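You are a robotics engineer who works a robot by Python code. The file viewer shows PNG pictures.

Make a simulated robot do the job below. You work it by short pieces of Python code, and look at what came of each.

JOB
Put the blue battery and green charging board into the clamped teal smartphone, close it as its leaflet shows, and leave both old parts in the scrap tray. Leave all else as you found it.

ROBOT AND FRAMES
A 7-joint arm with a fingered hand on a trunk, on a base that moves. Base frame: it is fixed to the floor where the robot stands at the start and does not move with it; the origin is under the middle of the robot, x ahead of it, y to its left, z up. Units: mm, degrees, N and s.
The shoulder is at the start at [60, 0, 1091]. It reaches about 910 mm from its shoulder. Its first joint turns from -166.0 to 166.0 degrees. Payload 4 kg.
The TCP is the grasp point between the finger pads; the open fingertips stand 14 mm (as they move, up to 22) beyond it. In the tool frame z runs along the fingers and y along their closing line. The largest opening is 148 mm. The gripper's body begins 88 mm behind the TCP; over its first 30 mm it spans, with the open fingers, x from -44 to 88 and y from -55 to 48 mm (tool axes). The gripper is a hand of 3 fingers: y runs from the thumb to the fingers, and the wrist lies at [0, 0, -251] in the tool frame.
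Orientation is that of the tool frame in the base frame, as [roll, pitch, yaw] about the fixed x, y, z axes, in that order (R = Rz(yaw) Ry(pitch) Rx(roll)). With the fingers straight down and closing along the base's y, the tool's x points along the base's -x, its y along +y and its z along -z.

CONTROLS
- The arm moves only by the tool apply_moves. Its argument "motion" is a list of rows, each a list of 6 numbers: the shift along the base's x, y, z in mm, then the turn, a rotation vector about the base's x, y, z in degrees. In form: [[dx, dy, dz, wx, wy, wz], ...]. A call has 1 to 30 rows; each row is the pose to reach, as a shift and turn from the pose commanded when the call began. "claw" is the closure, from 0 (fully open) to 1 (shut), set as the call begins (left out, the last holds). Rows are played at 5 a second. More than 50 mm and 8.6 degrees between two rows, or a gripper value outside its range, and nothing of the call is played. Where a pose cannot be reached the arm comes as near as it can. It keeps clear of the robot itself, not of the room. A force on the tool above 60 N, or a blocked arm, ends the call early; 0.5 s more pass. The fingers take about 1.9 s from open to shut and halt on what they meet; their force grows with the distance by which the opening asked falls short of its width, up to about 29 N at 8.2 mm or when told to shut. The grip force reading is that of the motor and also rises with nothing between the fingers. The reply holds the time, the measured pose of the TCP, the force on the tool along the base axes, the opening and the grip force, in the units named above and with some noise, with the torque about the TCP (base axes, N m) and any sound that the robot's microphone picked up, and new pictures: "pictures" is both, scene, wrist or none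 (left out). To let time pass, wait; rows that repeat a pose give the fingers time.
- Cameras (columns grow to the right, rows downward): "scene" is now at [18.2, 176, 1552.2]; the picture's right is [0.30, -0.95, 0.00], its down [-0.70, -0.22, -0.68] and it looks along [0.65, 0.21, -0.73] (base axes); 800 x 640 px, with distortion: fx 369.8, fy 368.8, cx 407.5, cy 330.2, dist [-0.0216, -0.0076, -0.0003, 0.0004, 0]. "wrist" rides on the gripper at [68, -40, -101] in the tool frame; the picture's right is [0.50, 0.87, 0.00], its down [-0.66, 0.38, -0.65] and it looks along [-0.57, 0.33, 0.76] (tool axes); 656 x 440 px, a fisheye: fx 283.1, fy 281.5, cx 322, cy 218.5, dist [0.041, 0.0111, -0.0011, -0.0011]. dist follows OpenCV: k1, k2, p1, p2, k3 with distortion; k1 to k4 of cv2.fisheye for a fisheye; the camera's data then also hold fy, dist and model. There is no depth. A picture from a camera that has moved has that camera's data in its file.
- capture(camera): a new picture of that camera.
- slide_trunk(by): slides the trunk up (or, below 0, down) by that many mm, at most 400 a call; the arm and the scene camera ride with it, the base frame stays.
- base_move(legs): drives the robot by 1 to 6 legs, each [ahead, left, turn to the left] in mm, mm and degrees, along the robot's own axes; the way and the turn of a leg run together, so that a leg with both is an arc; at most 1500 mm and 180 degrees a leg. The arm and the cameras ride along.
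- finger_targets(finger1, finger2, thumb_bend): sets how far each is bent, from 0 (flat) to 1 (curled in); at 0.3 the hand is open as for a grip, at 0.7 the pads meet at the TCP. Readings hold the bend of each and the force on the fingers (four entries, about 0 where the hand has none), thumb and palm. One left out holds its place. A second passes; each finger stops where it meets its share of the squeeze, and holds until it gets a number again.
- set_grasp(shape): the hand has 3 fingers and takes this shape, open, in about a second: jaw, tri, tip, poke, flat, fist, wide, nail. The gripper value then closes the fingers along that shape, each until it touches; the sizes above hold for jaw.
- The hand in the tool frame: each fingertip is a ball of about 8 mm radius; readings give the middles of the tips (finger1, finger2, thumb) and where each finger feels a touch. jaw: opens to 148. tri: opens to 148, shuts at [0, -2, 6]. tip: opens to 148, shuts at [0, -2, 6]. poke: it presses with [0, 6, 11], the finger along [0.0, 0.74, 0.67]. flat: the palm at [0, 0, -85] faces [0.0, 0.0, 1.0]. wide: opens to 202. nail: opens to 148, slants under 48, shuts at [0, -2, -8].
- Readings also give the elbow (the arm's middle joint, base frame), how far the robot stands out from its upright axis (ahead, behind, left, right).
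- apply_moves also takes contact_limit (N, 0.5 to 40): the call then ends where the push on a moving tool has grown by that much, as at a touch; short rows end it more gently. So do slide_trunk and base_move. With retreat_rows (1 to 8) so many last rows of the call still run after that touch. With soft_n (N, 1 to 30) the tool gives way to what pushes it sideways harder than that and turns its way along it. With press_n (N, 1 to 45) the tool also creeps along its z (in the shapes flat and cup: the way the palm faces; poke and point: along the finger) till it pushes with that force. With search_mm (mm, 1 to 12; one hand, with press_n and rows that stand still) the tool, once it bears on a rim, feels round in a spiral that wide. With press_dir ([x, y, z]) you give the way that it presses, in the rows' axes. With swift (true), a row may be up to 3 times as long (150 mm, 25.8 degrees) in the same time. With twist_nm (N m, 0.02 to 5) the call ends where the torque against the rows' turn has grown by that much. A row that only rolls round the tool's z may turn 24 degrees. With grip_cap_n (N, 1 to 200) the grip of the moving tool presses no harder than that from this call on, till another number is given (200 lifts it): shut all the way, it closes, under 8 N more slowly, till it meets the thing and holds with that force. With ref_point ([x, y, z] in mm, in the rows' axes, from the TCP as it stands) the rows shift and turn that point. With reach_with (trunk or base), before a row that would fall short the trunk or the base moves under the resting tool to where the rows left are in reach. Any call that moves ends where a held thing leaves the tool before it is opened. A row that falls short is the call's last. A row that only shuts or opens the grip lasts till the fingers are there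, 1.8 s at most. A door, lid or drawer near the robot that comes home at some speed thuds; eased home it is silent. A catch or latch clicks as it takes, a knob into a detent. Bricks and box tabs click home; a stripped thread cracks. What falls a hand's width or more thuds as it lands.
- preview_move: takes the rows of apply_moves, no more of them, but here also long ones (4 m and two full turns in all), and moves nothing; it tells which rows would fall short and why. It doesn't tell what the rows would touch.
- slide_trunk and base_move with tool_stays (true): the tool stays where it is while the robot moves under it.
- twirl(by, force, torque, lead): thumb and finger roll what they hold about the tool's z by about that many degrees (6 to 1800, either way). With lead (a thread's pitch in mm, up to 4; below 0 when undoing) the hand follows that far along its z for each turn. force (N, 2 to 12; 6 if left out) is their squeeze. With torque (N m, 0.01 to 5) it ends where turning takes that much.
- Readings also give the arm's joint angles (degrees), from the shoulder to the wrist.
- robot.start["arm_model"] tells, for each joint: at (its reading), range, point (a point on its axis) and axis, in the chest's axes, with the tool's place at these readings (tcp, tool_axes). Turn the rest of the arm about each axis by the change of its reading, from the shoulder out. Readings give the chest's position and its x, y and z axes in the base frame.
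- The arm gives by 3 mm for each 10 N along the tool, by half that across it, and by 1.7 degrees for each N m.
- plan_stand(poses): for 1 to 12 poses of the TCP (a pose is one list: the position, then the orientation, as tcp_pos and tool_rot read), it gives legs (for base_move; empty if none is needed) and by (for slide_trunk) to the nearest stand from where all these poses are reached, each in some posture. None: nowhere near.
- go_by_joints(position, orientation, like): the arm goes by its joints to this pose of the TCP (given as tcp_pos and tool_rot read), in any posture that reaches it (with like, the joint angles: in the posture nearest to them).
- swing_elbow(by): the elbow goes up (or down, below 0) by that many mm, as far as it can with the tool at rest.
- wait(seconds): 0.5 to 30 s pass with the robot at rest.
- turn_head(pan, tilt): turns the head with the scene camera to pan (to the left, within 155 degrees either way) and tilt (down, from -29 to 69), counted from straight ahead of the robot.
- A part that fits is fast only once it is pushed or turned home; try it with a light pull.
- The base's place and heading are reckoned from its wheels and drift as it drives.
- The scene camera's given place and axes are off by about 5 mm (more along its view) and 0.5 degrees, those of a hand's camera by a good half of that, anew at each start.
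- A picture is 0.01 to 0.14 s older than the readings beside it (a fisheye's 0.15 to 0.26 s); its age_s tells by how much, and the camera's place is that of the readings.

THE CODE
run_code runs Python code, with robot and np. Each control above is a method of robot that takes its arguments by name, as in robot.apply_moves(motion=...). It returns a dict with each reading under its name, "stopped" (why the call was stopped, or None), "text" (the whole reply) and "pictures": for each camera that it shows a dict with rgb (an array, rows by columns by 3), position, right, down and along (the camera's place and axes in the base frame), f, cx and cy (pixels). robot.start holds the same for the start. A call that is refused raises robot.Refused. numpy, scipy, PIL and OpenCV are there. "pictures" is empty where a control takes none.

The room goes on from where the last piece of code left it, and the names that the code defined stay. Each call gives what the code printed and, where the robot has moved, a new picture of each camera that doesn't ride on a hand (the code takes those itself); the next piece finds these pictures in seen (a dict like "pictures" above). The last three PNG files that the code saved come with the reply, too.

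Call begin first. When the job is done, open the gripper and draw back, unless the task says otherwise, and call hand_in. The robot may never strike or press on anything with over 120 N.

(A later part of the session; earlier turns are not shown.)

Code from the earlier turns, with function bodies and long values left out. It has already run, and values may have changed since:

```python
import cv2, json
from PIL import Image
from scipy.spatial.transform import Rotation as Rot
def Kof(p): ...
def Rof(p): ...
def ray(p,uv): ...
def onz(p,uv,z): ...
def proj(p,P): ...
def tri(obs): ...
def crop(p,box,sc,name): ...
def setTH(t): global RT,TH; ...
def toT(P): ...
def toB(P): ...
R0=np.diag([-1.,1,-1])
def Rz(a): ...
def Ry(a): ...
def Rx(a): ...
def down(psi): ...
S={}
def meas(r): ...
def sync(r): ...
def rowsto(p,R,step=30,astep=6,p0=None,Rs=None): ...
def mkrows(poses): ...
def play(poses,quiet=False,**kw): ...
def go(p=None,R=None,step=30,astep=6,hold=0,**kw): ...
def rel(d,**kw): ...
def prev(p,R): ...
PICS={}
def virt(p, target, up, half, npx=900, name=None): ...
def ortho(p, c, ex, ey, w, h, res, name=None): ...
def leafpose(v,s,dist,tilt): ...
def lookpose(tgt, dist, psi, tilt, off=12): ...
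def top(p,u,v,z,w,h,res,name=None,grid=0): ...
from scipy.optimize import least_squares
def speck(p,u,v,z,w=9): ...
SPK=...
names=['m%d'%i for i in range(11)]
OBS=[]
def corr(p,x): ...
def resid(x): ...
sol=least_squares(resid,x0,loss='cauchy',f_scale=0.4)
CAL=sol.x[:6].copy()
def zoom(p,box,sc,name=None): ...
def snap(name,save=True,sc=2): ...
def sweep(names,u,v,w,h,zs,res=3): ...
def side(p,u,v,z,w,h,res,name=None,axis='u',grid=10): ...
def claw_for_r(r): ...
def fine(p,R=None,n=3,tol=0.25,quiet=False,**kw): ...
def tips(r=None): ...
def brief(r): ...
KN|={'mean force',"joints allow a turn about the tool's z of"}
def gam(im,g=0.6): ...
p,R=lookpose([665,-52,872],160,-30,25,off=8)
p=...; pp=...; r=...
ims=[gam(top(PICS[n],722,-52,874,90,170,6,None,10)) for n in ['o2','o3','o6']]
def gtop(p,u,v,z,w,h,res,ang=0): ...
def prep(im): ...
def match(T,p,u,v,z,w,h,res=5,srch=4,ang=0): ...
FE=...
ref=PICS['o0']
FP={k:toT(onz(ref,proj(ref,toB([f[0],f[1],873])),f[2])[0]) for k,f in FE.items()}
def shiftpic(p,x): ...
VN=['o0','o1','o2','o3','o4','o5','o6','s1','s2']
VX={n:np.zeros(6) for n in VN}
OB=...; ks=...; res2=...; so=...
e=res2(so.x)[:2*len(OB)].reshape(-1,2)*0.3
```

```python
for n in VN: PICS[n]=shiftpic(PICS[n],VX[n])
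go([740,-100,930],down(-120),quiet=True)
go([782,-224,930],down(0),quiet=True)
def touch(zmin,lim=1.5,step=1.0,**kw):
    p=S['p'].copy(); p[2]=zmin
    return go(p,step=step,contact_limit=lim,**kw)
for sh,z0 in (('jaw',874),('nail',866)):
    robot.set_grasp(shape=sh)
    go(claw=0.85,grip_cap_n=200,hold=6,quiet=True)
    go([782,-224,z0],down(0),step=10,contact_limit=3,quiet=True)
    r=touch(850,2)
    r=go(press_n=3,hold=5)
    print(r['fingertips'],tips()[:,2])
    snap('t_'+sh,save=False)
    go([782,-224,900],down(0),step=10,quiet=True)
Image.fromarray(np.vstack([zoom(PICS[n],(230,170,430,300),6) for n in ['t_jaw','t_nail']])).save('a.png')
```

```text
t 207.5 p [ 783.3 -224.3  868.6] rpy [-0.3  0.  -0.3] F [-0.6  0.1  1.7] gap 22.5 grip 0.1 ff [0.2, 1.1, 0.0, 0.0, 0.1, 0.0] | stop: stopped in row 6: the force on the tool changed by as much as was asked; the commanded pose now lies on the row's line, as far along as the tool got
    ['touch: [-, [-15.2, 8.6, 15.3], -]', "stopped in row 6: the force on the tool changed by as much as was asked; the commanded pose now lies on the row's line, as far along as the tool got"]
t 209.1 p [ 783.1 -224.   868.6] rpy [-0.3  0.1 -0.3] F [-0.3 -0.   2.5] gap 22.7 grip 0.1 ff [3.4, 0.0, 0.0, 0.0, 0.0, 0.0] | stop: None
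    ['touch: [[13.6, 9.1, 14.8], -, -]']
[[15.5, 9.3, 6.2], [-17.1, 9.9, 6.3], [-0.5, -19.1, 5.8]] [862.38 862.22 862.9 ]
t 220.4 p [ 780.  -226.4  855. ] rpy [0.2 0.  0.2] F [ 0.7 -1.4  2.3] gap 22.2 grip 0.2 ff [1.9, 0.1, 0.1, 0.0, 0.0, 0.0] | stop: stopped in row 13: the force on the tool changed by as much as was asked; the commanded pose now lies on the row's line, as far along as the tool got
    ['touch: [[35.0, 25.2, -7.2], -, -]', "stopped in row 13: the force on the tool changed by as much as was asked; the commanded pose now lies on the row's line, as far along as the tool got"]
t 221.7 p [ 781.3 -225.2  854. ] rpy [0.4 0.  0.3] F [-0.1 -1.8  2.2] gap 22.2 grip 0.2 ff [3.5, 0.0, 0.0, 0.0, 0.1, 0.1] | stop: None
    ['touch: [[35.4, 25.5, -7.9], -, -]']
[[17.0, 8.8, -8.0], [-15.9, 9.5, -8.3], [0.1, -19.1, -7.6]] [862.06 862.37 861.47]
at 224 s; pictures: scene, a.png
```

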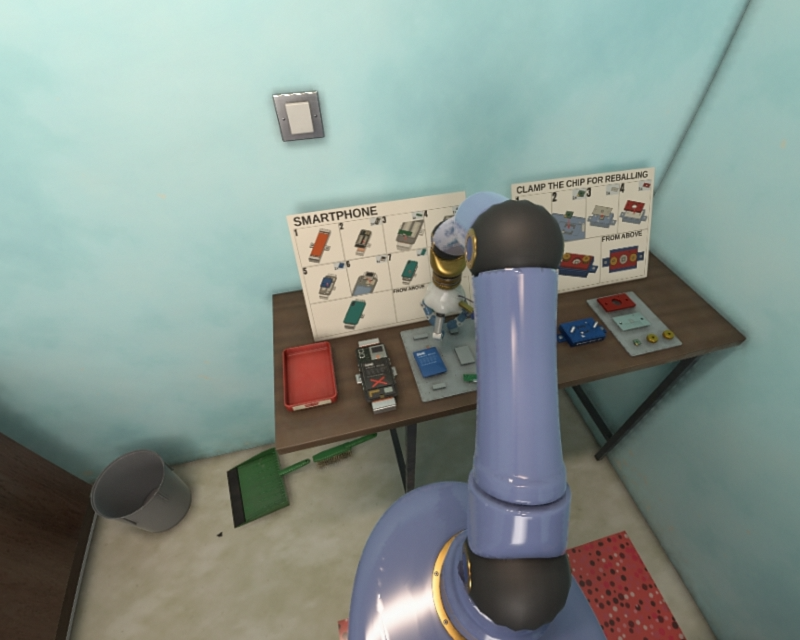

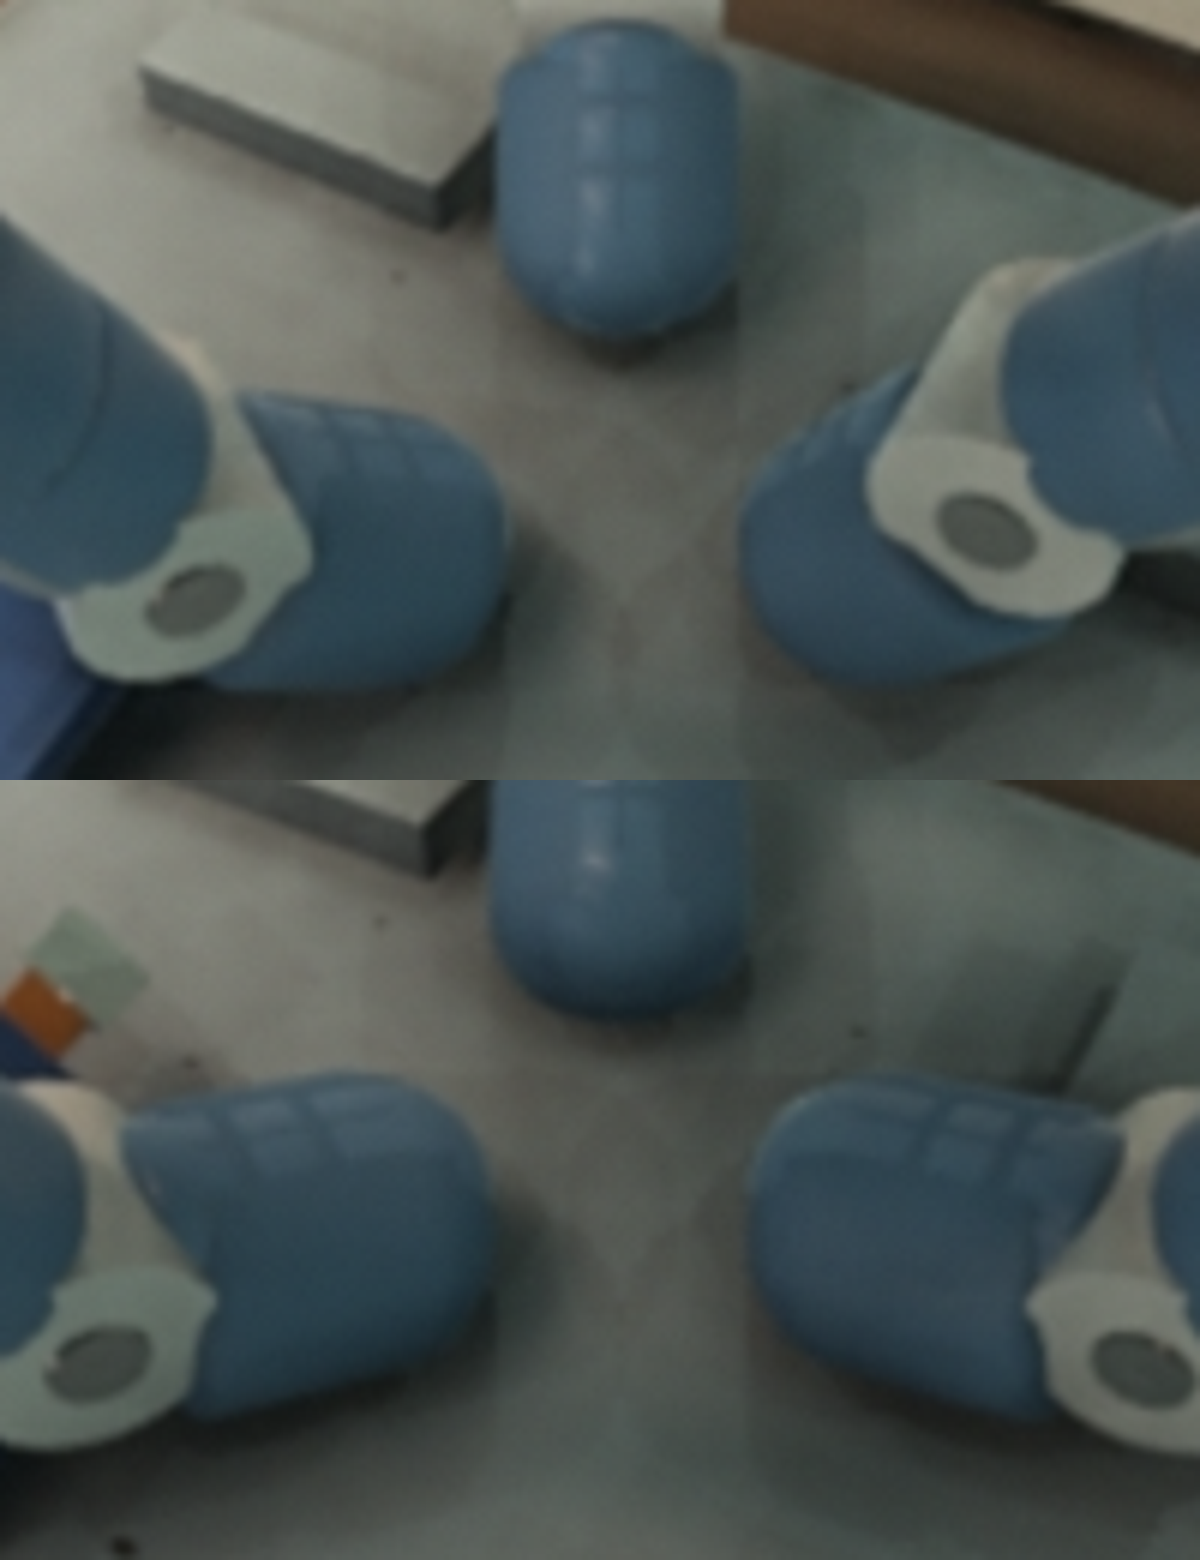

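```python
robot.set_grasp(shape='jaw')
go([720,-200,930],down(-30),quiet=True)
p,R=lookpose([715,-200,860],200,-30,-20)
go(p,R)
pp=snap('m11',save=False)
ims=[top(PICS[n],725,-200,865,140,160,5,None,20) for n in ['m0','m11']]
Image.fromarray(np.hstack(ims)).save('a.png')
```

```text
p [ 723.36 -199.55  936.46] view [ 0.16  0.   -0.99] clear leaflet 53.0 min z 903.0
t 227.5 p [ 722.2 -198.6  936.5] rpy [-11.1  17.  -31.8] F [-0.2  0.2 -0.2] gap 147.5 grip 0.1 ff [0.1, 0.0, 0.0, 0.1, 0.0, 0.1] | stop: None
at 228 s; pictures: scene, a.png
```

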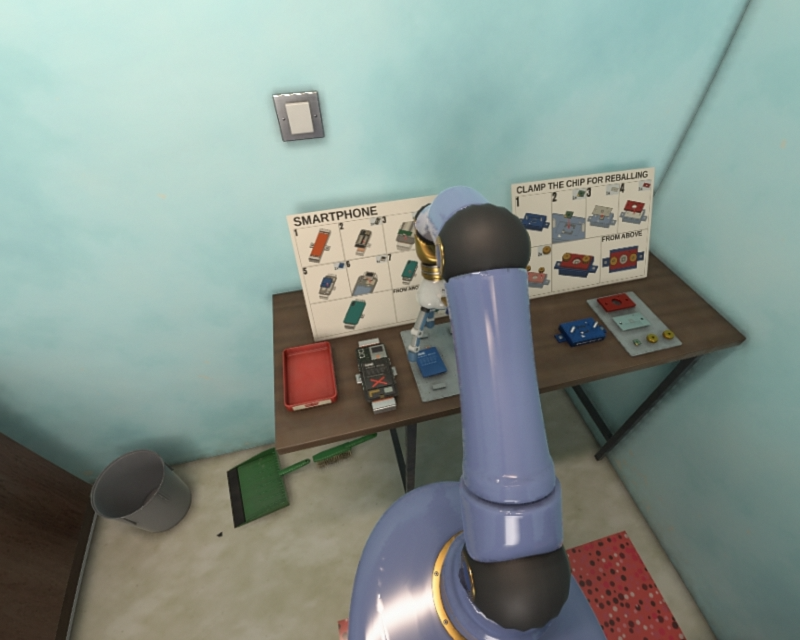

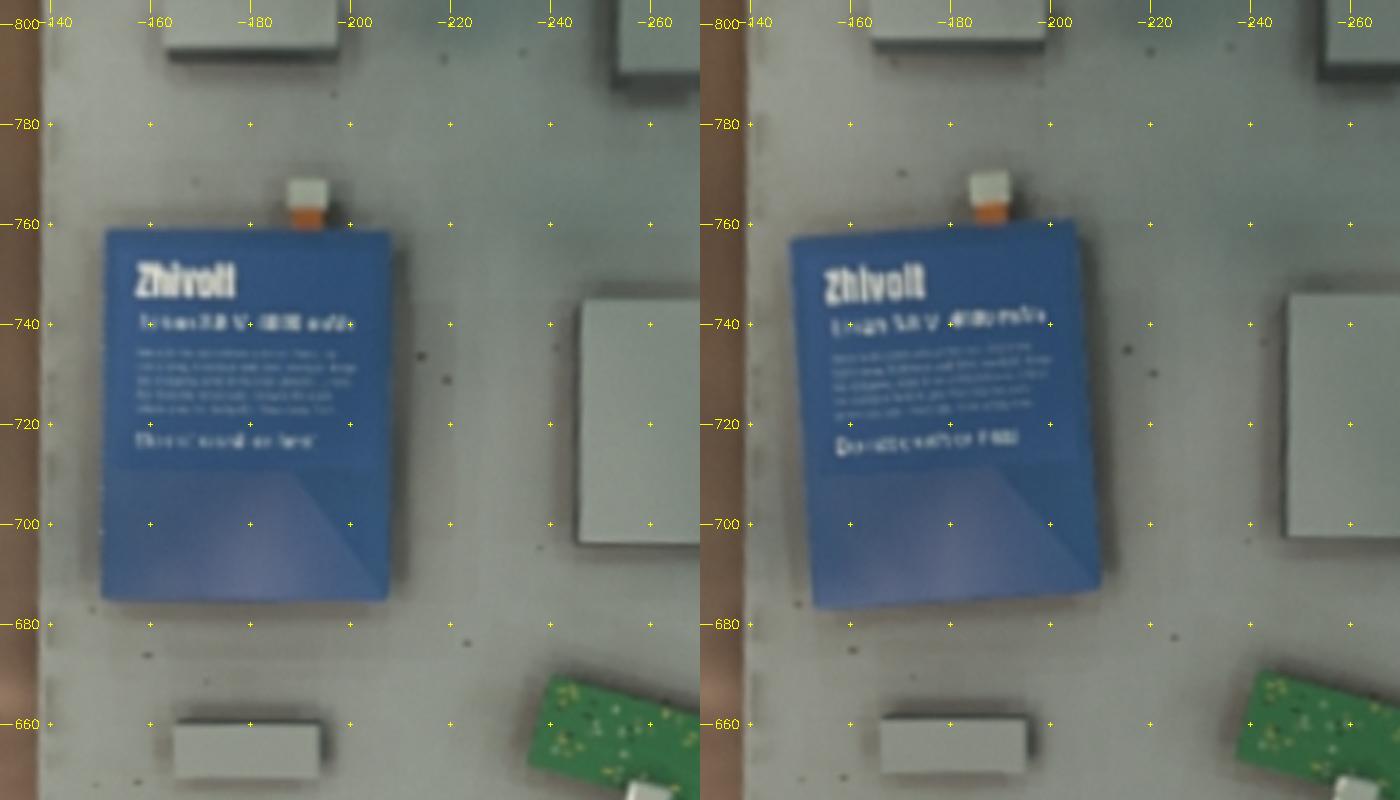

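```python
go([721.5,-263.5,930],down(0),quiet=True)
robot.set_grasp(shape='nail')
go(claw=0.92,hold=6,quiet=True)
go([721.5,-263.5,872],down(0),step=10,contact_limit=3,quiet=True)
r=touch(855,2)
for n in (3,6):
    r=go(press_n=n,hold=6)
    print(r['fingertips'],tips()[:,2])
snap('t_nail',save=False)
go([721.5,-263.5,900],down(0),step=10,quiet=True)
zoom(PICS['t_nail'],(200,150,460,320),5,'a.png');
```

```text
t 240.8 p [ 721.3 -264.3  861. ] rpy [-0.4 -0.1 -0.1] F [ 0.  -0.7  1.6] gap 11.6 grip 0.0 ff [0.7, 0.8, 0.1, 0.1, 0.1, 0.1] | stop: stopped in row 14: the force on the tool changed by as much as was asked; the commanded pose now lies on the row's line, as far along as the tool got
    ['touch: [[11.7, 7.3, -2.1], [-12.3, 6.1, 0.3], -]', "stopped in row 14: the force on the tool changed by as much as was asked; the commanded pose now lies on the row's line, as far along as the tool got"]
t 242.4 p [ 721.5 -264.2  861. ] rpy [-0.4 -0.1 -0.1] F [0.  0.1 2.6] gap 12.8 grip 0.2 ff [1.4, 2.0, 0.0, 0.0, 0.1, 0.0] | stop: None
    ['touch: [[12.3, 6.8, -0.3], [-11.9, 7.3, -0.6], -]']
[[12.3, 6.5, -7.4], [-11.8, 6.3, -8.4], [-0.3, -14.1, -8.0]] [868.33 869.38 869.1 ]
t 244.1 p [ 721.6 -264.3  861.1] rpy [-0.4 -0.1 -0.1] F [0.  0.1 5.7] gap 11.5 grip 0.1 ff [3.8, 2.2, 0.0, 0.0, 0.4, 0.1] | stop: None
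    ['touch: [[11.4, 7.4, 0.4], [-10.8, 7.2, 0.2], [0.3, -14.3, 0.8]]']
[[12.3, 6.5, -7.4], [-11.8, 6.3, -8.4], [-0.3, -14.1, -8.0]] [868.43 869.48 869.2 ]
at 246 s; pictures: scene, a.png
```

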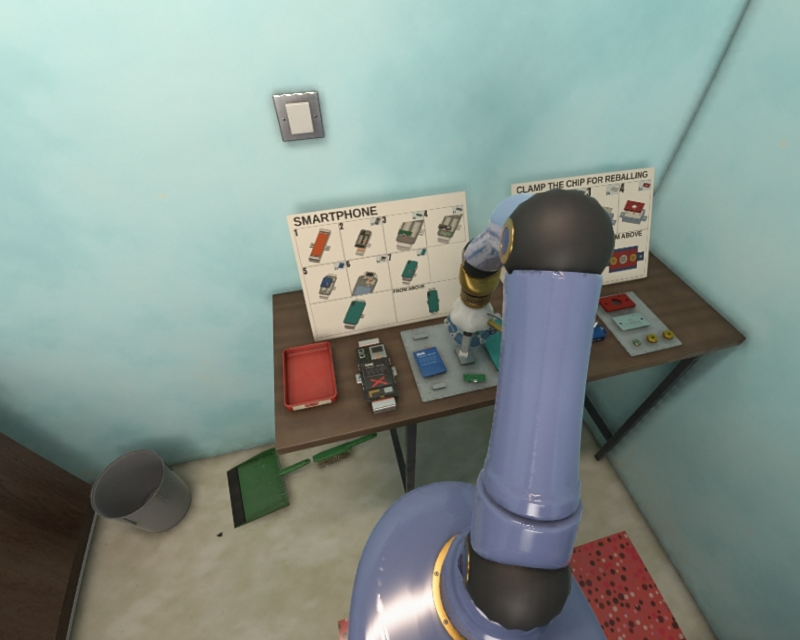

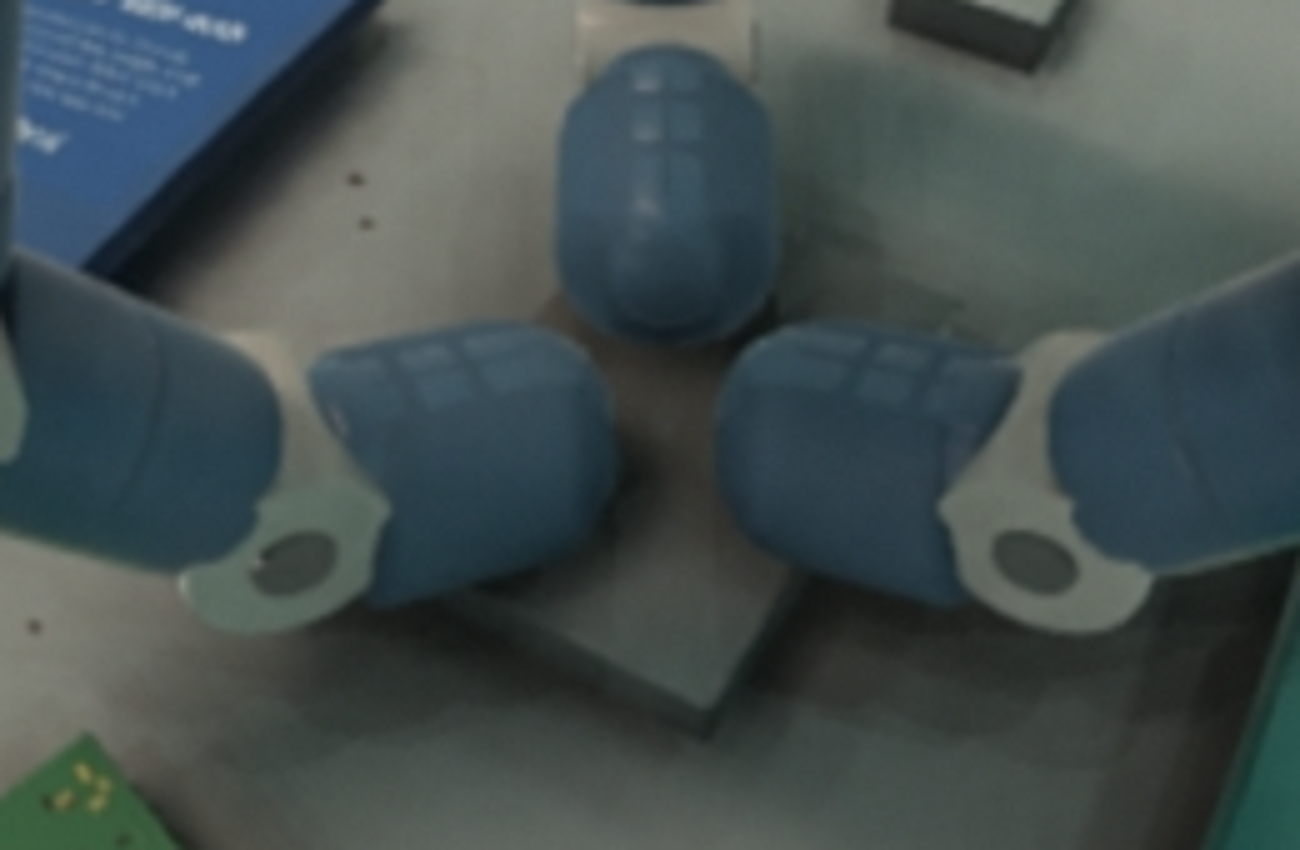

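```python
go([740,-120,910],down(-90),quiet=True)
def test(d,n,hold=1,**kw):
    E=[]
    for i in range(n):
        r=rel(d if not callable(d) else d(i),hold=hold,quiet=True,**kw); pm,Rm=meas(r)
        E.append(np.r_[pm-S['p'],Rot.from_matrix(Rm@S['R'].T).as_rotvec(degrees=True)])
    print(np.array(E).T)
print('zero');test([0,0,0],6)
print('0.1');test([0.1,0,0],8)
print('0.3 v');test([0,0.3,0],8)
print('z -1');test([0,0,-1],8)
print('z -1 cl');test([0,0,-1],8,contact_limit=3)
print(S['r']['joint angles'])
```

```text
zero
[[-0.41 -0.41 -0.32 -0.41 -0.32 -0.41]
 [ 1.6   1.6   1.57  1.6   1.57  1.6 ]
 [-2.4  -2.4  -2.4  -2.5  -2.4  -2.5 ]
 [-0.1  -0.1  -0.1  -0.1  -0.1  -0.1 ]
 [ 0.3   0.3   0.3   0.3   0.3   0.3 ]
 [-0.1  -0.   -0.   -0.   -0.   -0.  ]]
0.1
[[-0.42 -0.61 -0.62 -0.72 -0.82 -1.01 -1.02 -1.21]
 [ 1.57  1.6   1.57  1.57  1.57  1.6   1.57  1.6 ]
 [-2.4  -2.5  -2.5  -2.4  -2.5  -2.5  -2.5  -2.5 ]
 [-0.1  -0.1  -0.1  -0.1  -0.1  -0.1  -0.1  -0.1 ]
 [ 0.3   0.3   0.3   0.3   0.3   0.3   0.3   0.3 ]
 [-0.   -0.   -0.   -0.   -0.   -0.   -0.   -0.  ]]
0.3 v
[[ 0.03  0.55 -0.9  -0.9  -0.64 -0.64 -0.13 -0.1 ]
 [ 0.9   0.82  0.14 -0.16  2.03  1.73  1.87  1.66]
 [-3.5  -2.   -2.7  -2.7  -2.1  -2.1  -0.9  -1.  ]
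 [-0.1  -0.1  -0.1  -0.1  -0.1  -0.1  -0.1  -0.1 ]
 [ 0.3   0.3   0.2   0.3   0.3   0.3   0.3   0.3 ]
 [-0.   -0.   -0.   -0.   -0.   -0.   -0.   -0.  ]]
z -1
[[ 0.5  -0.66 -0.62 -0.32 -0.29 -0.05  0.49 -0.64]
 [ 1.53  0.81  0.91  1.65  2.5   1.    0.99  1.13]
 [-2.1  -2.6  -1.6  -2.5  -1.7  -2.4  -3.5  -2.1 ]
 [-0.1  -0.1  -0.1  -0.1  -0.1  -0.1  -0.1  -0.1 ]
 [ 0.3   0.3   0.3   0.3   0.3   0.3   0.3   0.3 ]
 [-0.   -0.   -0.   -0.   -0.   -0.   -0.   -0.  ]]
z -1 cl
[[-0.56 -1.   -0.97 -1.69 -0.84 -0.44 -0.57 -0.32]
 [ 1.32  1.82  1.91  1.46 -0.95  0.29  0.24  1.11]
 [-1.3  -2.7  -1.9  -2.7  -3.8  -4.3  -3.2  -2.2 ]
 [-0.1  -0.1  -0.1  -0.1  -0.1  -0.1  -0.1  -0.1 ]
 [ 0.3   0.3   0.3   0.3   0.3   0.3   0.3   0.3 ]
 [-0.   -0.   -0.   -0.   -0.   -0.   -0.   -0.  ]]
[-11.3, 34.3, -13.8, 102.8, 10.9, 44.4, -7.1]
at 270 s; pictures: scene
```

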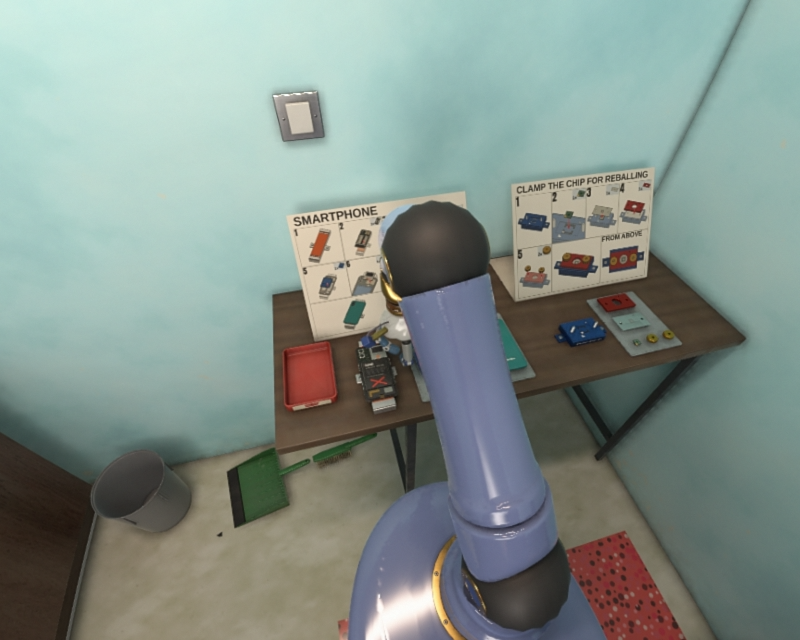

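```python
go([740,-120,920],down(-90),quiet=True)
def pm(r=None): return meas(S['r'] if r is None else r)[0]
print(pm())
for by in (-1,-1,-2,-0.5,-3,7.5):
    r=robot.slide_trunk(by=by); print(by,pm(r),r['time_s'],r['trunk travel left (down, up)'])
S['r']=r
for n in (1,2,2):
    r=robot.apply_moves(motion=[[0]*6]*n,press_n=2); print('press',n,pm(r),r['time_s'])
r=robot.apply_moves(motion=[[0]*6]*2); print('still',pm(r))
r=robot.apply_moves(motion=[[0]*6]*1,press_n=1,press_dir=list(toB([1,0,0]))); print('press u',pm(r))
r=robot.apply_moves(motion=[[0]*6]*1,press_n=1,press_dir=[0,0,1]); print('press up',pm(r))
r=robot.apply_moves(motion=[[0]*6]*2); print('still',pm(r))
print(r['text'])
sync(r)
```

```text
[ 740.15 -119.92  917.5 ]
-1 [ 739.46 -119.75  916.9 ] 270.7 [-525.0, 65.0]
-1 [ 739.2  -119.86  915.2 ] 271.3 [-524.0, 66.0]
-2 [ 739.04 -119.47  913.8 ] 272.1 [-522.0, 68.0]
-0.5 [ 739.02 -119.25  913.7 ] 272.6 [-521.0, 69.0]
-3 [ 740.24 -118.66  910.5 ] 273.1 [-518.0, 72.0]
7.5 [ 739.34 -118.73  916.6 ] 273.7 [-526.0, 64.0]
press 1 [ 739.4  -118.86  916.7 ] 274.1
press 2 [ 739.1  -119.06  915.3 ] 275.0
press 2 [ 739.77 -120.85  913.4 ] 275.8
still [ 739.77 -120.85  913.5 ]
press u [ 739.77 -120.85  913.6 ]
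press up [ 737.83 -119.51  914.8 ]
still [ 737.87 -119.42  914.8 ]
time_s: 277.7
tcp_pos: [728.0, 169.5, 914.8]
tool_rot: [-179.7, 0.1, 112.3]
contact_force: [-0.8, -0.8, -0.4]
mean force: [-0.11, -0.03, 0.01]
wrist_torque: [0.0, -0.02, -0.01]
finger_gap: 12.4
grip_force: 0.0
shape: nail
bend: [0.72, 0.72, 0.6]
finger forces: [0.2, 0.0, 0.1, 0.0, 0.0, 0.1]
fingertips: [[12.3, 6.5, -7.4], [-11.8, 6.3, -8.4], [-0.3, -14.1, -8.0]]
joint angles: [-12.4, 31.7, -15.8, 102.2, 10.9, 47.8, -7.5]
elbow: [475.4, 99.0, 1355.0]
joints allow a turn about the tool's z of: [220.0, -220.0]
trunk travel left (down, up): [-526.0, 64.0]
robot x, y, heading: [250.8, -38.6, 23.4]
stands out: [574.0, 354.0, 320.0, 327.0]
chest position: [248.9, -39.5, 1088.9]
chest axes: [[0.9187, 0.3951, -0.0001], [-0.3951, 0.9187, -0.0001], [0.0001, 0.0001, 1.0]]
head pan, tilt: [-15.0, 48.1]
at 278 s; pictures: scene
```

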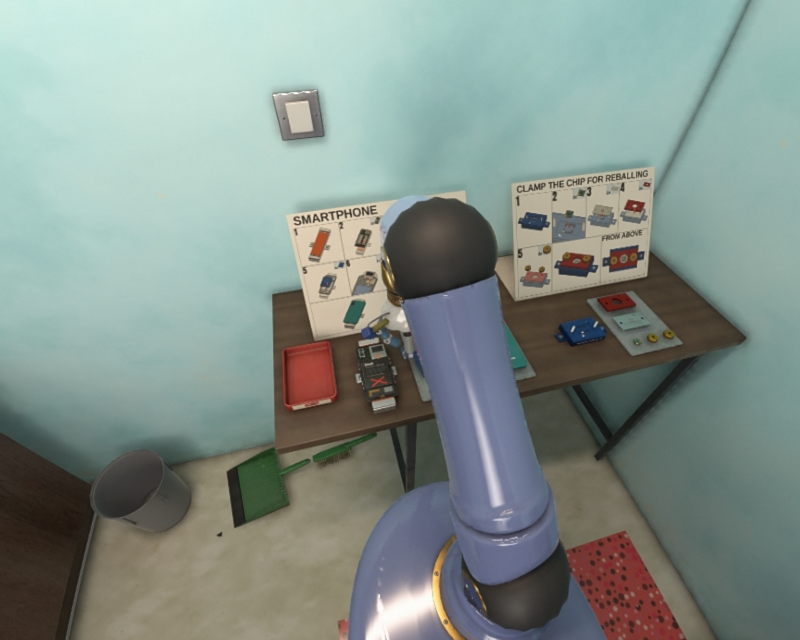

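```python
def raw(d,n,rows=2,**kw):
    for i in range(n):
        dd=d(i) if callable(d) else d
        r=robot.apply_moves(motion=[list(dd)+[0,0,0]]*rows,**kw)
        print(r['time_s'],r['tcp_pos'],r['tool_rot'],r['elbow'],r['chest position'],r['joint angles'])
    return r
r=raw([0.2,0,0],14)
print('back/forth')
r=raw(lambda i:[0,0,2*(-1)**i],8)
sync(r)
```

```text
278.2 [731.3, 169.3, 914.3] [-179.7, 0.1, 112.3] [478.5, 95.4, 1357.4] [249.0, -39.5, 1088.9] [-12.4, 31.8, -15.7, 101.9, 10.9, 47.9, -7.5]
278.7 [731.2, 169.3, 914.4] [-179.7, 0.1, 112.3] [478.5, 95.4, 1357.4] [248.9, -39.6, 1088.9] [-12.4, 31.8, -15.7, 101.9, 10.9, 47.9, -7.5]
279.2 [732.0, 169.3, 915.2] [-179.7, 0.1, 112.3] [478.5, 98.5, 1359.1] [248.9, -39.6, 1088.9] [-12.4, 31.8, -15.8, 101.9, 10.9, 48.0, -7.5]
279.7 [732.0, 169.3, 915.1] [-179.7, 0.1, 112.3] [478.5, 98.5, 1359.1] [248.9, -39.5, 1088.9] [-12.4, 31.8, -15.8, 101.9, 10.9, 48.0, -7.5]
280.2 [732.0, 169.4, 915.1] [-179.7, 0.1, 112.3] [478.5, 98.5, 1359.1] [248.9, -39.6, 1088.9] [-12.4, 31.8, -15.8, 101.9, 10.9, 48.0, -7.5]
280.7 [732.0, 169.3, 915.1] [-179.7, 0.1, 112.3] [478.5, 98.5, 1359.1] [248.9, -39.6, 1088.9] [-12.4, 31.8, -15.8, 101.9, 10.9, 48.0, -7.5]
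281.2 [732.0, 169.3, 915.1] [-179.7, 0.1, 112.3] [478.5, 98.5, 1359.1] [248.9, -39.6, 1088.9] [-12.4, 31.8, -15.8, 101.9, 10.9, 48.0, -7.5]
281.8 [731.1, 170.1, 914.1] [-179.7, 0.1, 112.3] [475.5, 98.2, 1356.3] [248.8, -39.5, 1088.9] [-12.3, 31.9, -15.7, 101.8, 10.9, 48.0, -7.6]
282.3 [731.1, 170.0, 914.2] [-179.7, 0.1, 112.3] [475.5, 98.2, 1356.3] [248.9, -39.6, 1088.9] [-12.3, 31.9, -15.7, 101.8, 10.9, 48.0, -7.6]
282.8 [731.1, 170.0, 914.2] [-179.7, 0.1, 112.3] [475.5, 98.2, 1356.3] [248.9, -39.6, 1088.9] [-12.3, 31.9, -15.7, 101.8, 10.9, 48.0, -7.6]
283.3 [731.1, 170.0, 914.2] [-179.7, 0.1, 112.3] [475.5, 98.2, 1356.3] [248.9, -39.5, 1088.9] [-12.3, 31.9, -15.7, 101.8, 10.9, 48.0, -7.6]
283.8 [731.1, 170.0, 914.2] [-179.7, 0.1, 112.3] [475.5, 98.2, 1356.3] [248.9, -39.6, 1088.9] [-12.3, 31.9, -15.7, 101.8, 10.9, 48.0, -7.6]
284.3 [732.5, 169.6, 914.8] [-179.7, 0.1, 112.3] [480.8, 97.7, 1355.2] [248.9, -39.5, 1088.9] [-12.2, 32.1, -15.7, 101.5, 11.0, 48.1, -7.6]
284.8 [732.3, 169.5, 914.8] [-179.7, 0.1, 112.3] [477.5, 97.7, 1357.4] [248.9, -39.6, 1088.9] [-12.2, 32.0, -15.7, 101.5, 11.0, 48.1, -7.6]
back/forth
285.3 [732.4, 169.4, 917.0] [-179.8, 0.1, 112.3] [476.0, 93.7, 1357.2] [248.8, -39.6, 1088.9] [-12.2, 31.9, -15.8, 101.4, 10.9, 48.3, -7.5]
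285.9 [734.0, 169.7, 914.9] [-179.7, 0.1, 112.3] [479.3, 98.3, 1355.6] [248.9, -39.6, 1088.9] [-12.2, 32.1, -15.7, 101.5, 11.0, 48.1, -7.6]
286.5 [731.0, 170.2, 917.3] [-179.8, 0.1, 112.3] [476.5, 98.3, 1354.5] [249.0, -39.5, 1088.9] [-12.3, 31.8, -15.7, 101.5, 10.9, 48.3, -7.5]
286.9 [732.6, 169.0, 913.9] [-179.7, 0.1, 112.3] [476.9, 96.0, 1353.6] [249.0, -39.6, 1088.9] [-12.1, 32.0, -15.7, 101.6, 10.9, 48.0, -7.7]
287.5 [731.7, 169.9, 918.3] [-179.8, 0.1, 112.3] [480.0, 95.9, 1357.6] [248.9, -39.6, 1088.9] [-12.2, 31.8, -15.7, 101.6, 10.8, 48.3, -7.6]
287.9 [731.6, 169.4, 914.6] [-179.7, 0.1, 112.3] [481.5, 94.6, 1357.8] [249.0, -39.5, 1088.9] [-12.1, 32.0, -15.7, 101.6, 10.9, 48.0, -7.6]
288.5 [732.7, 168.7, 916.7] [-179.8, 0.1, 112.3] [478.7, 95.7, 1355.4] [248.9, -39.6, 1088.9] [-12.2, 31.8, -15.7, 101.4, 10.8, 48.3, -7.5]
289.0 [733.6, 170.5, 913.2] [-179.7, 0.1, 112.3] [479.3, 98.5, 1355.1] [249.0, -39.5, 1088.9] [-12.2, 32.1, -15.6, 101.5, 10.9, 48.1, -7.5]
at 289 s; pictures: scene
```

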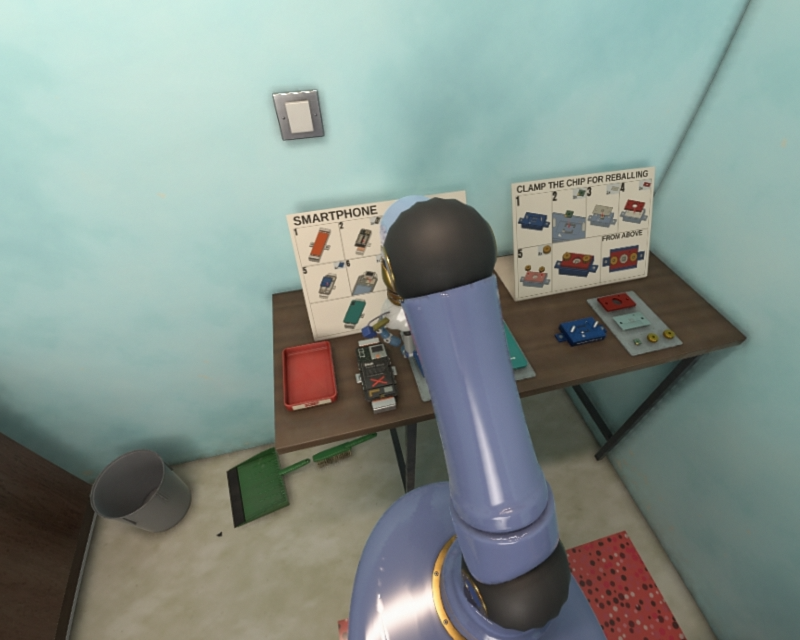

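```python
RAW={n:(shiftpic(PICS[n],-VX[n]) if n in VN else PICS[n]) for n in VN+names}
ALLV=VN+names
SP0=np.c_[sol.x[7:].reshape(-1,2),np.full(len(SPK),sol.x[6])]
ks2=[k for k in ks if k[0]!='j' and k!='port']
OB2=[(n,ks2.index(k),uv) for n,k,uv,_ in OB if k in ks2]+[(n,len(ks2)+k,uv) for n,k,uv in OBS]
P0=np.vstack([[FP[k] for k in ks2],SP0]); nv=len(ALLV)
byv={n:([o[1] for o in OB2 if o[0]==n],np.array([o[2] for o in OB2 if o[0]==n])) for n in ALLV}
def res3(x):
    c=x[:6]; V=x[6:6+6*nv].reshape(-1,6); P=x[6+6*nv:].reshape(-1,3)
    e=[]
    for i,n in enumerate(ALLV):
        q=shiftpic(corr(RAW[n],c),V[i]); d=(proj(q,toB(P[byv[n][0]]))-byv[n][1])/0.2
        nr=np.linalg.norm(d,axis=1,keepdims=True); e.append((d*np.sqrt(np.log1p(nr**2/2)*2)/np.maximum(nr,1e-6)).ravel())
    zs=P[len(ks2):,2]
    return np.concatenate(e+[(V/[.7,.7,.7,.15,.15,.15]).ravel(),(P-P0).ravel()*0.02,(zs-zs.mean())*5])
s3=least_squares(res3,np.r_[np.zeros(6+6*nv),P0.ravel()],max_nfev=40)
V=s3.x[6:6+6*nv].reshape(-1,6); P3=s3.x[6+6*nv:].reshape(-1,3)
print('dcal',s3.x[:6],'sd',np.sqrt(np.diag(np.linalg.inv(s3.jac.T@s3.jac)))[:6]); print('view sd',V.std(0))
for i,k in enumerate(ks2): print(k,P3[i],P3[i]-FP[k])
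print(P3[len(ks2):].T)
```

```text
dcal [-0.87 -0.34  0.23 -0.08  0.3  -0.32] sd [0.35 0.71 1.39 0.05 0.13 0.15]
view sd [0.28 0.29 0.58 0.06 0.06 0.06]
sh_or [756.08 -63.35 874.96] [-0.08  0.27 -0.11]
sh_bl [777.12 -65.74 875.04] [-0.13  0.47 -0.05]
zhiv [738.43 -38.82 875.03] [-0.23  0.1  -0.16]
mah [729.85 -62.58 875.08] [-0.06  0.06 -0.13]
X [687.79 -50.74 875.09] [-0.12 -0.25 -0.22]
spw [662.63 -67.05 875.02] [ 0.01 -0.42 -0.24]
spL [664.33 -32.6  874.97] [-0.27 -0.43 -0.27]
cam1 [782.52 -28.16 874.44] [-0.32  0.38 -0.16]
cam2 [768.24 -28.21 874.39] [-0.34  0.29 -0.14]
mb1 [757.48 -32.41 872.16] [-0.3   0.24 -0.11]
mb2 [762.5  -39.36 872.24] [-0.23  0.27 -0.17]
mb3 [783.67 -39.06 872.24] [-0.21  0.41 -0.23]
rl1 [691.8  -15.92 873.46] [-0.36 -0.26 -0.28]
rl2 [679.78 -15.75 873.52] [-0.31 -0.36 -0.16]
rr1 [691.39 -86.9  873.54] [ 0.18 -0.14 -0.15]
rr2 [679.44 -86.75 873.57] [ 0.18 -0.23 -0.14]
rl3 [743.22 -15.86 873.58] [-0.37  0.11 -0.2 ]
rr3 [743.74 -87.06 873.61] [-0.02  0.23  0.04]
[[ 736.58  731.6   675.76  672.71  645.78  799.6   792.21  752.36  647.01  773.65  800.85  682.37  828.21  804.08]
 [-215.02 -220.51 -225.2  -157.4  -155.55 -219.29 -196.14 -280.   -334.45 -166.92 -236.16 -145.72 -278.97 -377.91]
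 [ 853.14  853.1   853.09  853.2   853.21  853.2   853.02  853.11  853.15  853.16  853.16  853.19  853.1   853.1 ]]
at 289 s; pictures: none, as the robot has not moved
```

```python
DCAL=s3.x[:6].copy()
for n in list(PICS):
    if n in ALLV: PICS[n]=shiftpic(corr(RAW[n],DCAL),V[ALLV.index(n)])
    else: PICS[n]=corr(PICS[n],DCAL)
for i,k in enumerate(ks2): FP[k]=P3[i].copy()
SPK3=P3[len(ks2):].copy()
# mount
Ms=[];Ts=[]
for n in PICS:
    if 'read' not in PICS[n]: continue
    q=corr(RAW[n],DCAL) if n in ALLV else PICS[n]
    pt,Rt=meas(q['read']); Ms.append(Rt.T@RT.T@Rof(q)); Ts.append(Rt.T@(toT(q['position'])-pt))
MR=Rot.from_matrix(np.array(Ms)).mean().as_matrix(); MT=np.mean(Ts,0); print(MT,np.std(Ts,0))
def toolpose(q):
    R=RT.T@Rof(q)@MR.T
    return toT(q['position'])-R@MT,R
def settool(q,p,R):
    q=dict(q); q['position']=toB(np.array(p)+R@MT); q['right'],q['down'],q['along']=(RT@R@MR).T
    return q
S['v']=np.ones(3)*4; S['last']=np.zeros(3)
def kupd(z,var):
    K=S['v']/(S['v']+var); S['p']=S['p']+K*(z-S['p']); S['v']=S['v']*(1-K)
def readupd(r):
    z,Rm=meas(r); S['r']=r
    F=toT(r.get('mean force',r['contact_force']))
    if np.abs(z-S['last']).max()>0.25 or S['v'].max()>3:
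        var=np.where(np.abs(F)>1.6,0.5+(0.3*F)**2,0.5)
        kupd(z-np.where(np.abs(F)>1.2,F*np.array([.15,.15,.3]),0),var)
    S['last']=z
def play(poses,quiet=False,**kw):
    r=None
    while poses:
        ch,poses=poses[:30],poses[30:]
        pa,Ra=S['p'].copy(),S['R'].copy()
        r=robot.apply_moves(motion=mkrows(ch),**kw); S['r']=r
        d=ch[-1][0]-pa; L=np.linalg.norm(d); ang=np.linalg.norm(Rot.from_matrix(ch[-1][1]@Ra.T).as_rotvec(degrees=True))
        S['p'],S['R']=ch[-1][0].copy(),ch[-1][1]
        S['v']=S['v']+(L*0.003)**2+(ang*0.008)**2+0.002
        z,Rm=meas(r)
        if r['stopped']:
            if L>1e-6:
                S['p']=pa+d*np.clip((z-pa)@d/L**2,0,1); S['v']=S['v']+(d/L)**2*25
            if ang>1: S['R']=Rm; S['v']+=4
        if 'press_n' in kw:
            pd=toT(kw['press_dir']) if 'press_dir' in kw else S['R'][:,2]
            S['v']=S['v']+pd**2*400
        if 'soft_n' in kw or 'search_mm' in kw: S['v']=S['v']+25
        readupd(r)
        if r['stopped']: break
        if np.linalg.norm(z-S['p'])>9: print('OFF TARGET',z-S['p']); S['v']+=100; readupd(r); break
    if not quiet: brief(r)
    return r
def brief(r):
    p,R=meas(r); e=Rot.from_matrix(R@R0.T).as_euler('xyz',degrees=True)
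    F=toT(r.get('mean force',r['contact_force']))
    print('est',S['p'].round(1),'read',p.round(1),'rpy',e.round(1),'F',F.round(1),'gap',r['finger_gap'],'grip',r['grip_force'],'ff',[r['finger forces'][i] for i in (0,1,4)],'| stop:',(r['stopped'] or '-')[:60])
    ex=[l for l in r['text'].split('\n') if l.split(':')[0] not in KN and not l.startswith('stopped in row')]
    if ex: print('   ',ex)
def snap(name,save=False,sc=2):
    w=robot.wait(seconds=0.6); S['r']=w
    p=robot.capture(camera='wrist')['pictures']['wrist']; p['read']=w
    p=corr(corr(p,CAL),DCAL); p['est']=(S['p'].copy(),S['R'].copy()); PICS[name]=p
    if save: zoom(p,(0,0,656,440),sc,name+'.png')
    return p
# landmark store: name -> (xyz, w, h, template)
LM={}
def addlm(k,pic,P,w,h,ang=0): LM[k]=(np.array(P,float),w,h,prep(gtop(pic,*P,w,h,5,ang)))
for k in ks2: addlm(k,PICS['o0'],FP[k],FE[k][3],FE[k][4])
PHONE=['cam1','cam2','mb1','mb2','mb3','rl1','rl2','rr1','rr2','rl3','rr3']
INS={'shield':['sh_or','sh_bl'],'batt':['zhiv','mah','X'],'spk':['spw','spL']}
def localize(name,keys,thr=0.72,upd=True,verbose=True):
    p=PICS[name]; x=np.zeros(6)
    for it in range(2):
        q=shiftpic(p,x); ob=[]
        for k in keys:
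            P,w,h,T=LM[k]; uv=proj(q,toB(P))[0]
            if not(10<uv[0]<646 and 6<uv[1]<434): continue
            Pm,sc=match(T,q,*P,w,h,srch=3.5 if it==0 else 2)
            if sc>thr: ob.append((k,P,proj(q,toB(Pm))[0]))
        if len(ob)<2: print('localize: too few',len(ob)); return p
        PP=toB(np.array([o[1] for o in ob])); UV=np.array([o[2] for o in ob])
        f=lambda x:np.r_[((proj(shiftpic(p,x),PP)-UV)/0.25).ravel(),x/[.7,.7,.7,.12,.12,.12]]
        so=least_squares(f,x,loss='soft_l1'); x=so.x
    q=shiftpic(p,x); PICS[name]=q; tp,tR=toolpose(q)
    if verbose: print('loc',name,len(ob),'rms',(np.sqrt((f(x)[:-6]**2).mean())*.25).round(2),'dx',x.round(2),'tool',tp.round(2),Rot.from_matrix(tR@R0.T).as_euler('xyz',degrees=True).round(2),'est',S['p'].round(2))
    if upd: kupd(tp,np.array([.06,.06,.1]))
    return q
ALLK=PHONE+sum(INS.values(),[])
robot.set_grasp(shape='jaw')
for i,p in enumerate([[740,-60,905],[738,-58,903],[736,-56,901],[734,-54,899]]):
    go(p,down(-90)); snap('x'); localize('x',ALLK)
```

```text
[ 67.2  -38.64 -97.1 ] [1.06 0.72 1.01]
est [738.7 -59.6 907. ] read [738.5 -59.6 907.3] rpy [  0.3  -0.3 -90.2] F [-0.2  0.1 -0.5] gap 147.6 grip 0.0 ff [0.1, 0.0, 0.0] | stop: -
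loc x 18 rms 0.14 dx [ 0.03  0.88 -0.39  0.07 -0.03 -0.2 ] tool [738.62 -60.89 907.61] [  0.39  -0.15 -90.1 ] est [738.68 -59.64 907.05]
est [738.  -57.8 903. ] read [738.3 -56.5 902.8] rpy [  0.3  -0.2 -90.2] F [ 0.3  0.1 -0.4] gap 147.6 grip 0.1 ff [0.0, 0.0, 0.1] | stop: -
loc x 18 rms 0.16 dx [-0.23 -0.03  0.02  0.07 -0.03 -0.11] tool [737.91 -57.91 902.84] [  0.33  -0.2  -90.14] est [738.03 -57.85 902.97]
est [736.  -55.9 901. ] read [736.9 -54.7 900.9] rpy [  0.3  -0.2 -90.2] F [0.3 0.8 0.3] gap 147.6 grip 0.2 ff [0.1, 0.1, 0.0] | stop: -
loc x 18 rms 0.17 dx [ 0.15 -0.14 -0.    0.03 -0.03  0.02] tool [736.25 -56.37 900.64] [  0.37  -0.2  -90.12] est [736.05 -55.93 900.99]
est [734. -54. 899.] read [734.7 -52.9 898.4] rpy [  0.4  -0.1 -90.1] F [ 0.2 -0.1 -0.7] gap 147.6 grip 0.1 ff [0.1, 0.0, 0.0] | stop: -
loc x 18 rms 0.19 dx [-0.61  0.08 -0.    0.04 -0.02 -0.06] tool [734.32 -54.15 898.59] [  0.44  -0.2  -90.07] est [734.03 -53.96 898.97]
at 295 s; pictures: scene
```

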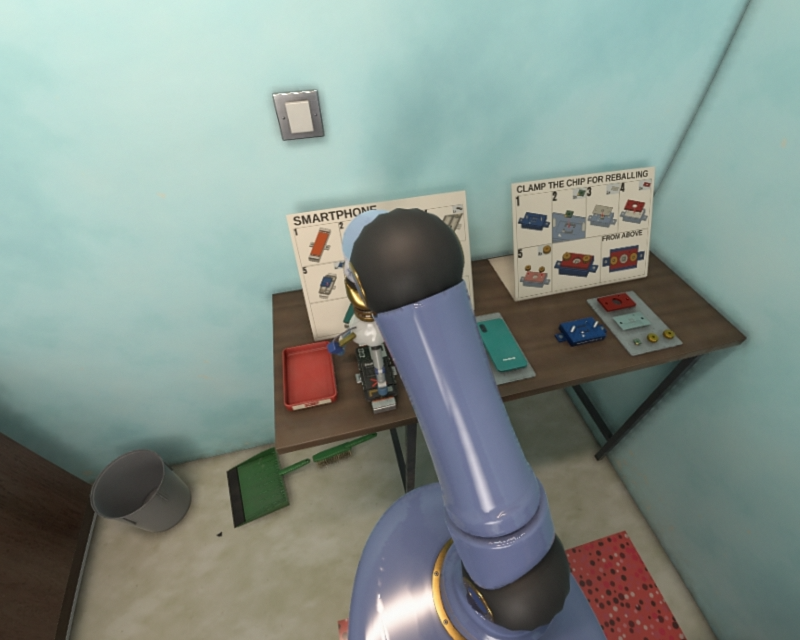

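```python
def topg(p,u,v,z,w,h,res,grid=5,g=0.6):
    im=gam(gtop(p,u,v,z,w,h,res),g).copy()
    for vv in np.arange(np.ceil((v-w/2)/grid)*grid,v+w/2,grid):
        x=int(round((v+w/2-vv)*res-.5)); cv2.line(im,(x,0),(x,10),(255,255,0),1)
        if vv%10==0: cv2.putText(im,'%d'%vv,(x-14,24),0,0.42,(255,255,0),1)
        for uu in np.arange(np.ceil((u-h/2)/grid)*grid,u+h/2,grid):
            y=int(round((u+h/2-uu)*res-.5)); cv2.drawMarker(im,(x,y),(255,255,0),0,3 if (uu%10 or vv%10) else 7,1)
    for uu in np.arange(np.ceil((u-h/2)/10)*10,u+h/2,10):
        y=int(round((u+h/2-uu)*res-.5)); cv2.line(im,(0,y),(10,y),(255,255,0),1); cv2.putText(im,'%d'%uu,(12,y+4),0,0.42,(255,255,0),1)
    return im
def mosaic(ims,cols,name):
    while len(ims)%cols: ims.append(np.zeros_like(ims[0]))
    Image.fromarray(np.vstack([np.hstack(ims[i:i+cols]) for i in range(0,len(ims),cols)])).save(name)
mosaic([topg(PICS[n],773,-52,875.05,84,60,10) for n in ['o0','o2','o3','o6']],2,'a.png')
mosaic([gam(side(PICS['s1'],uu,vv,872,70,24,20)) for uu,vv in [(770,-83.6),(675,-80.3)]],1,'b.png')
```

```text
at 295 s; pictures: a.png, b.png
```

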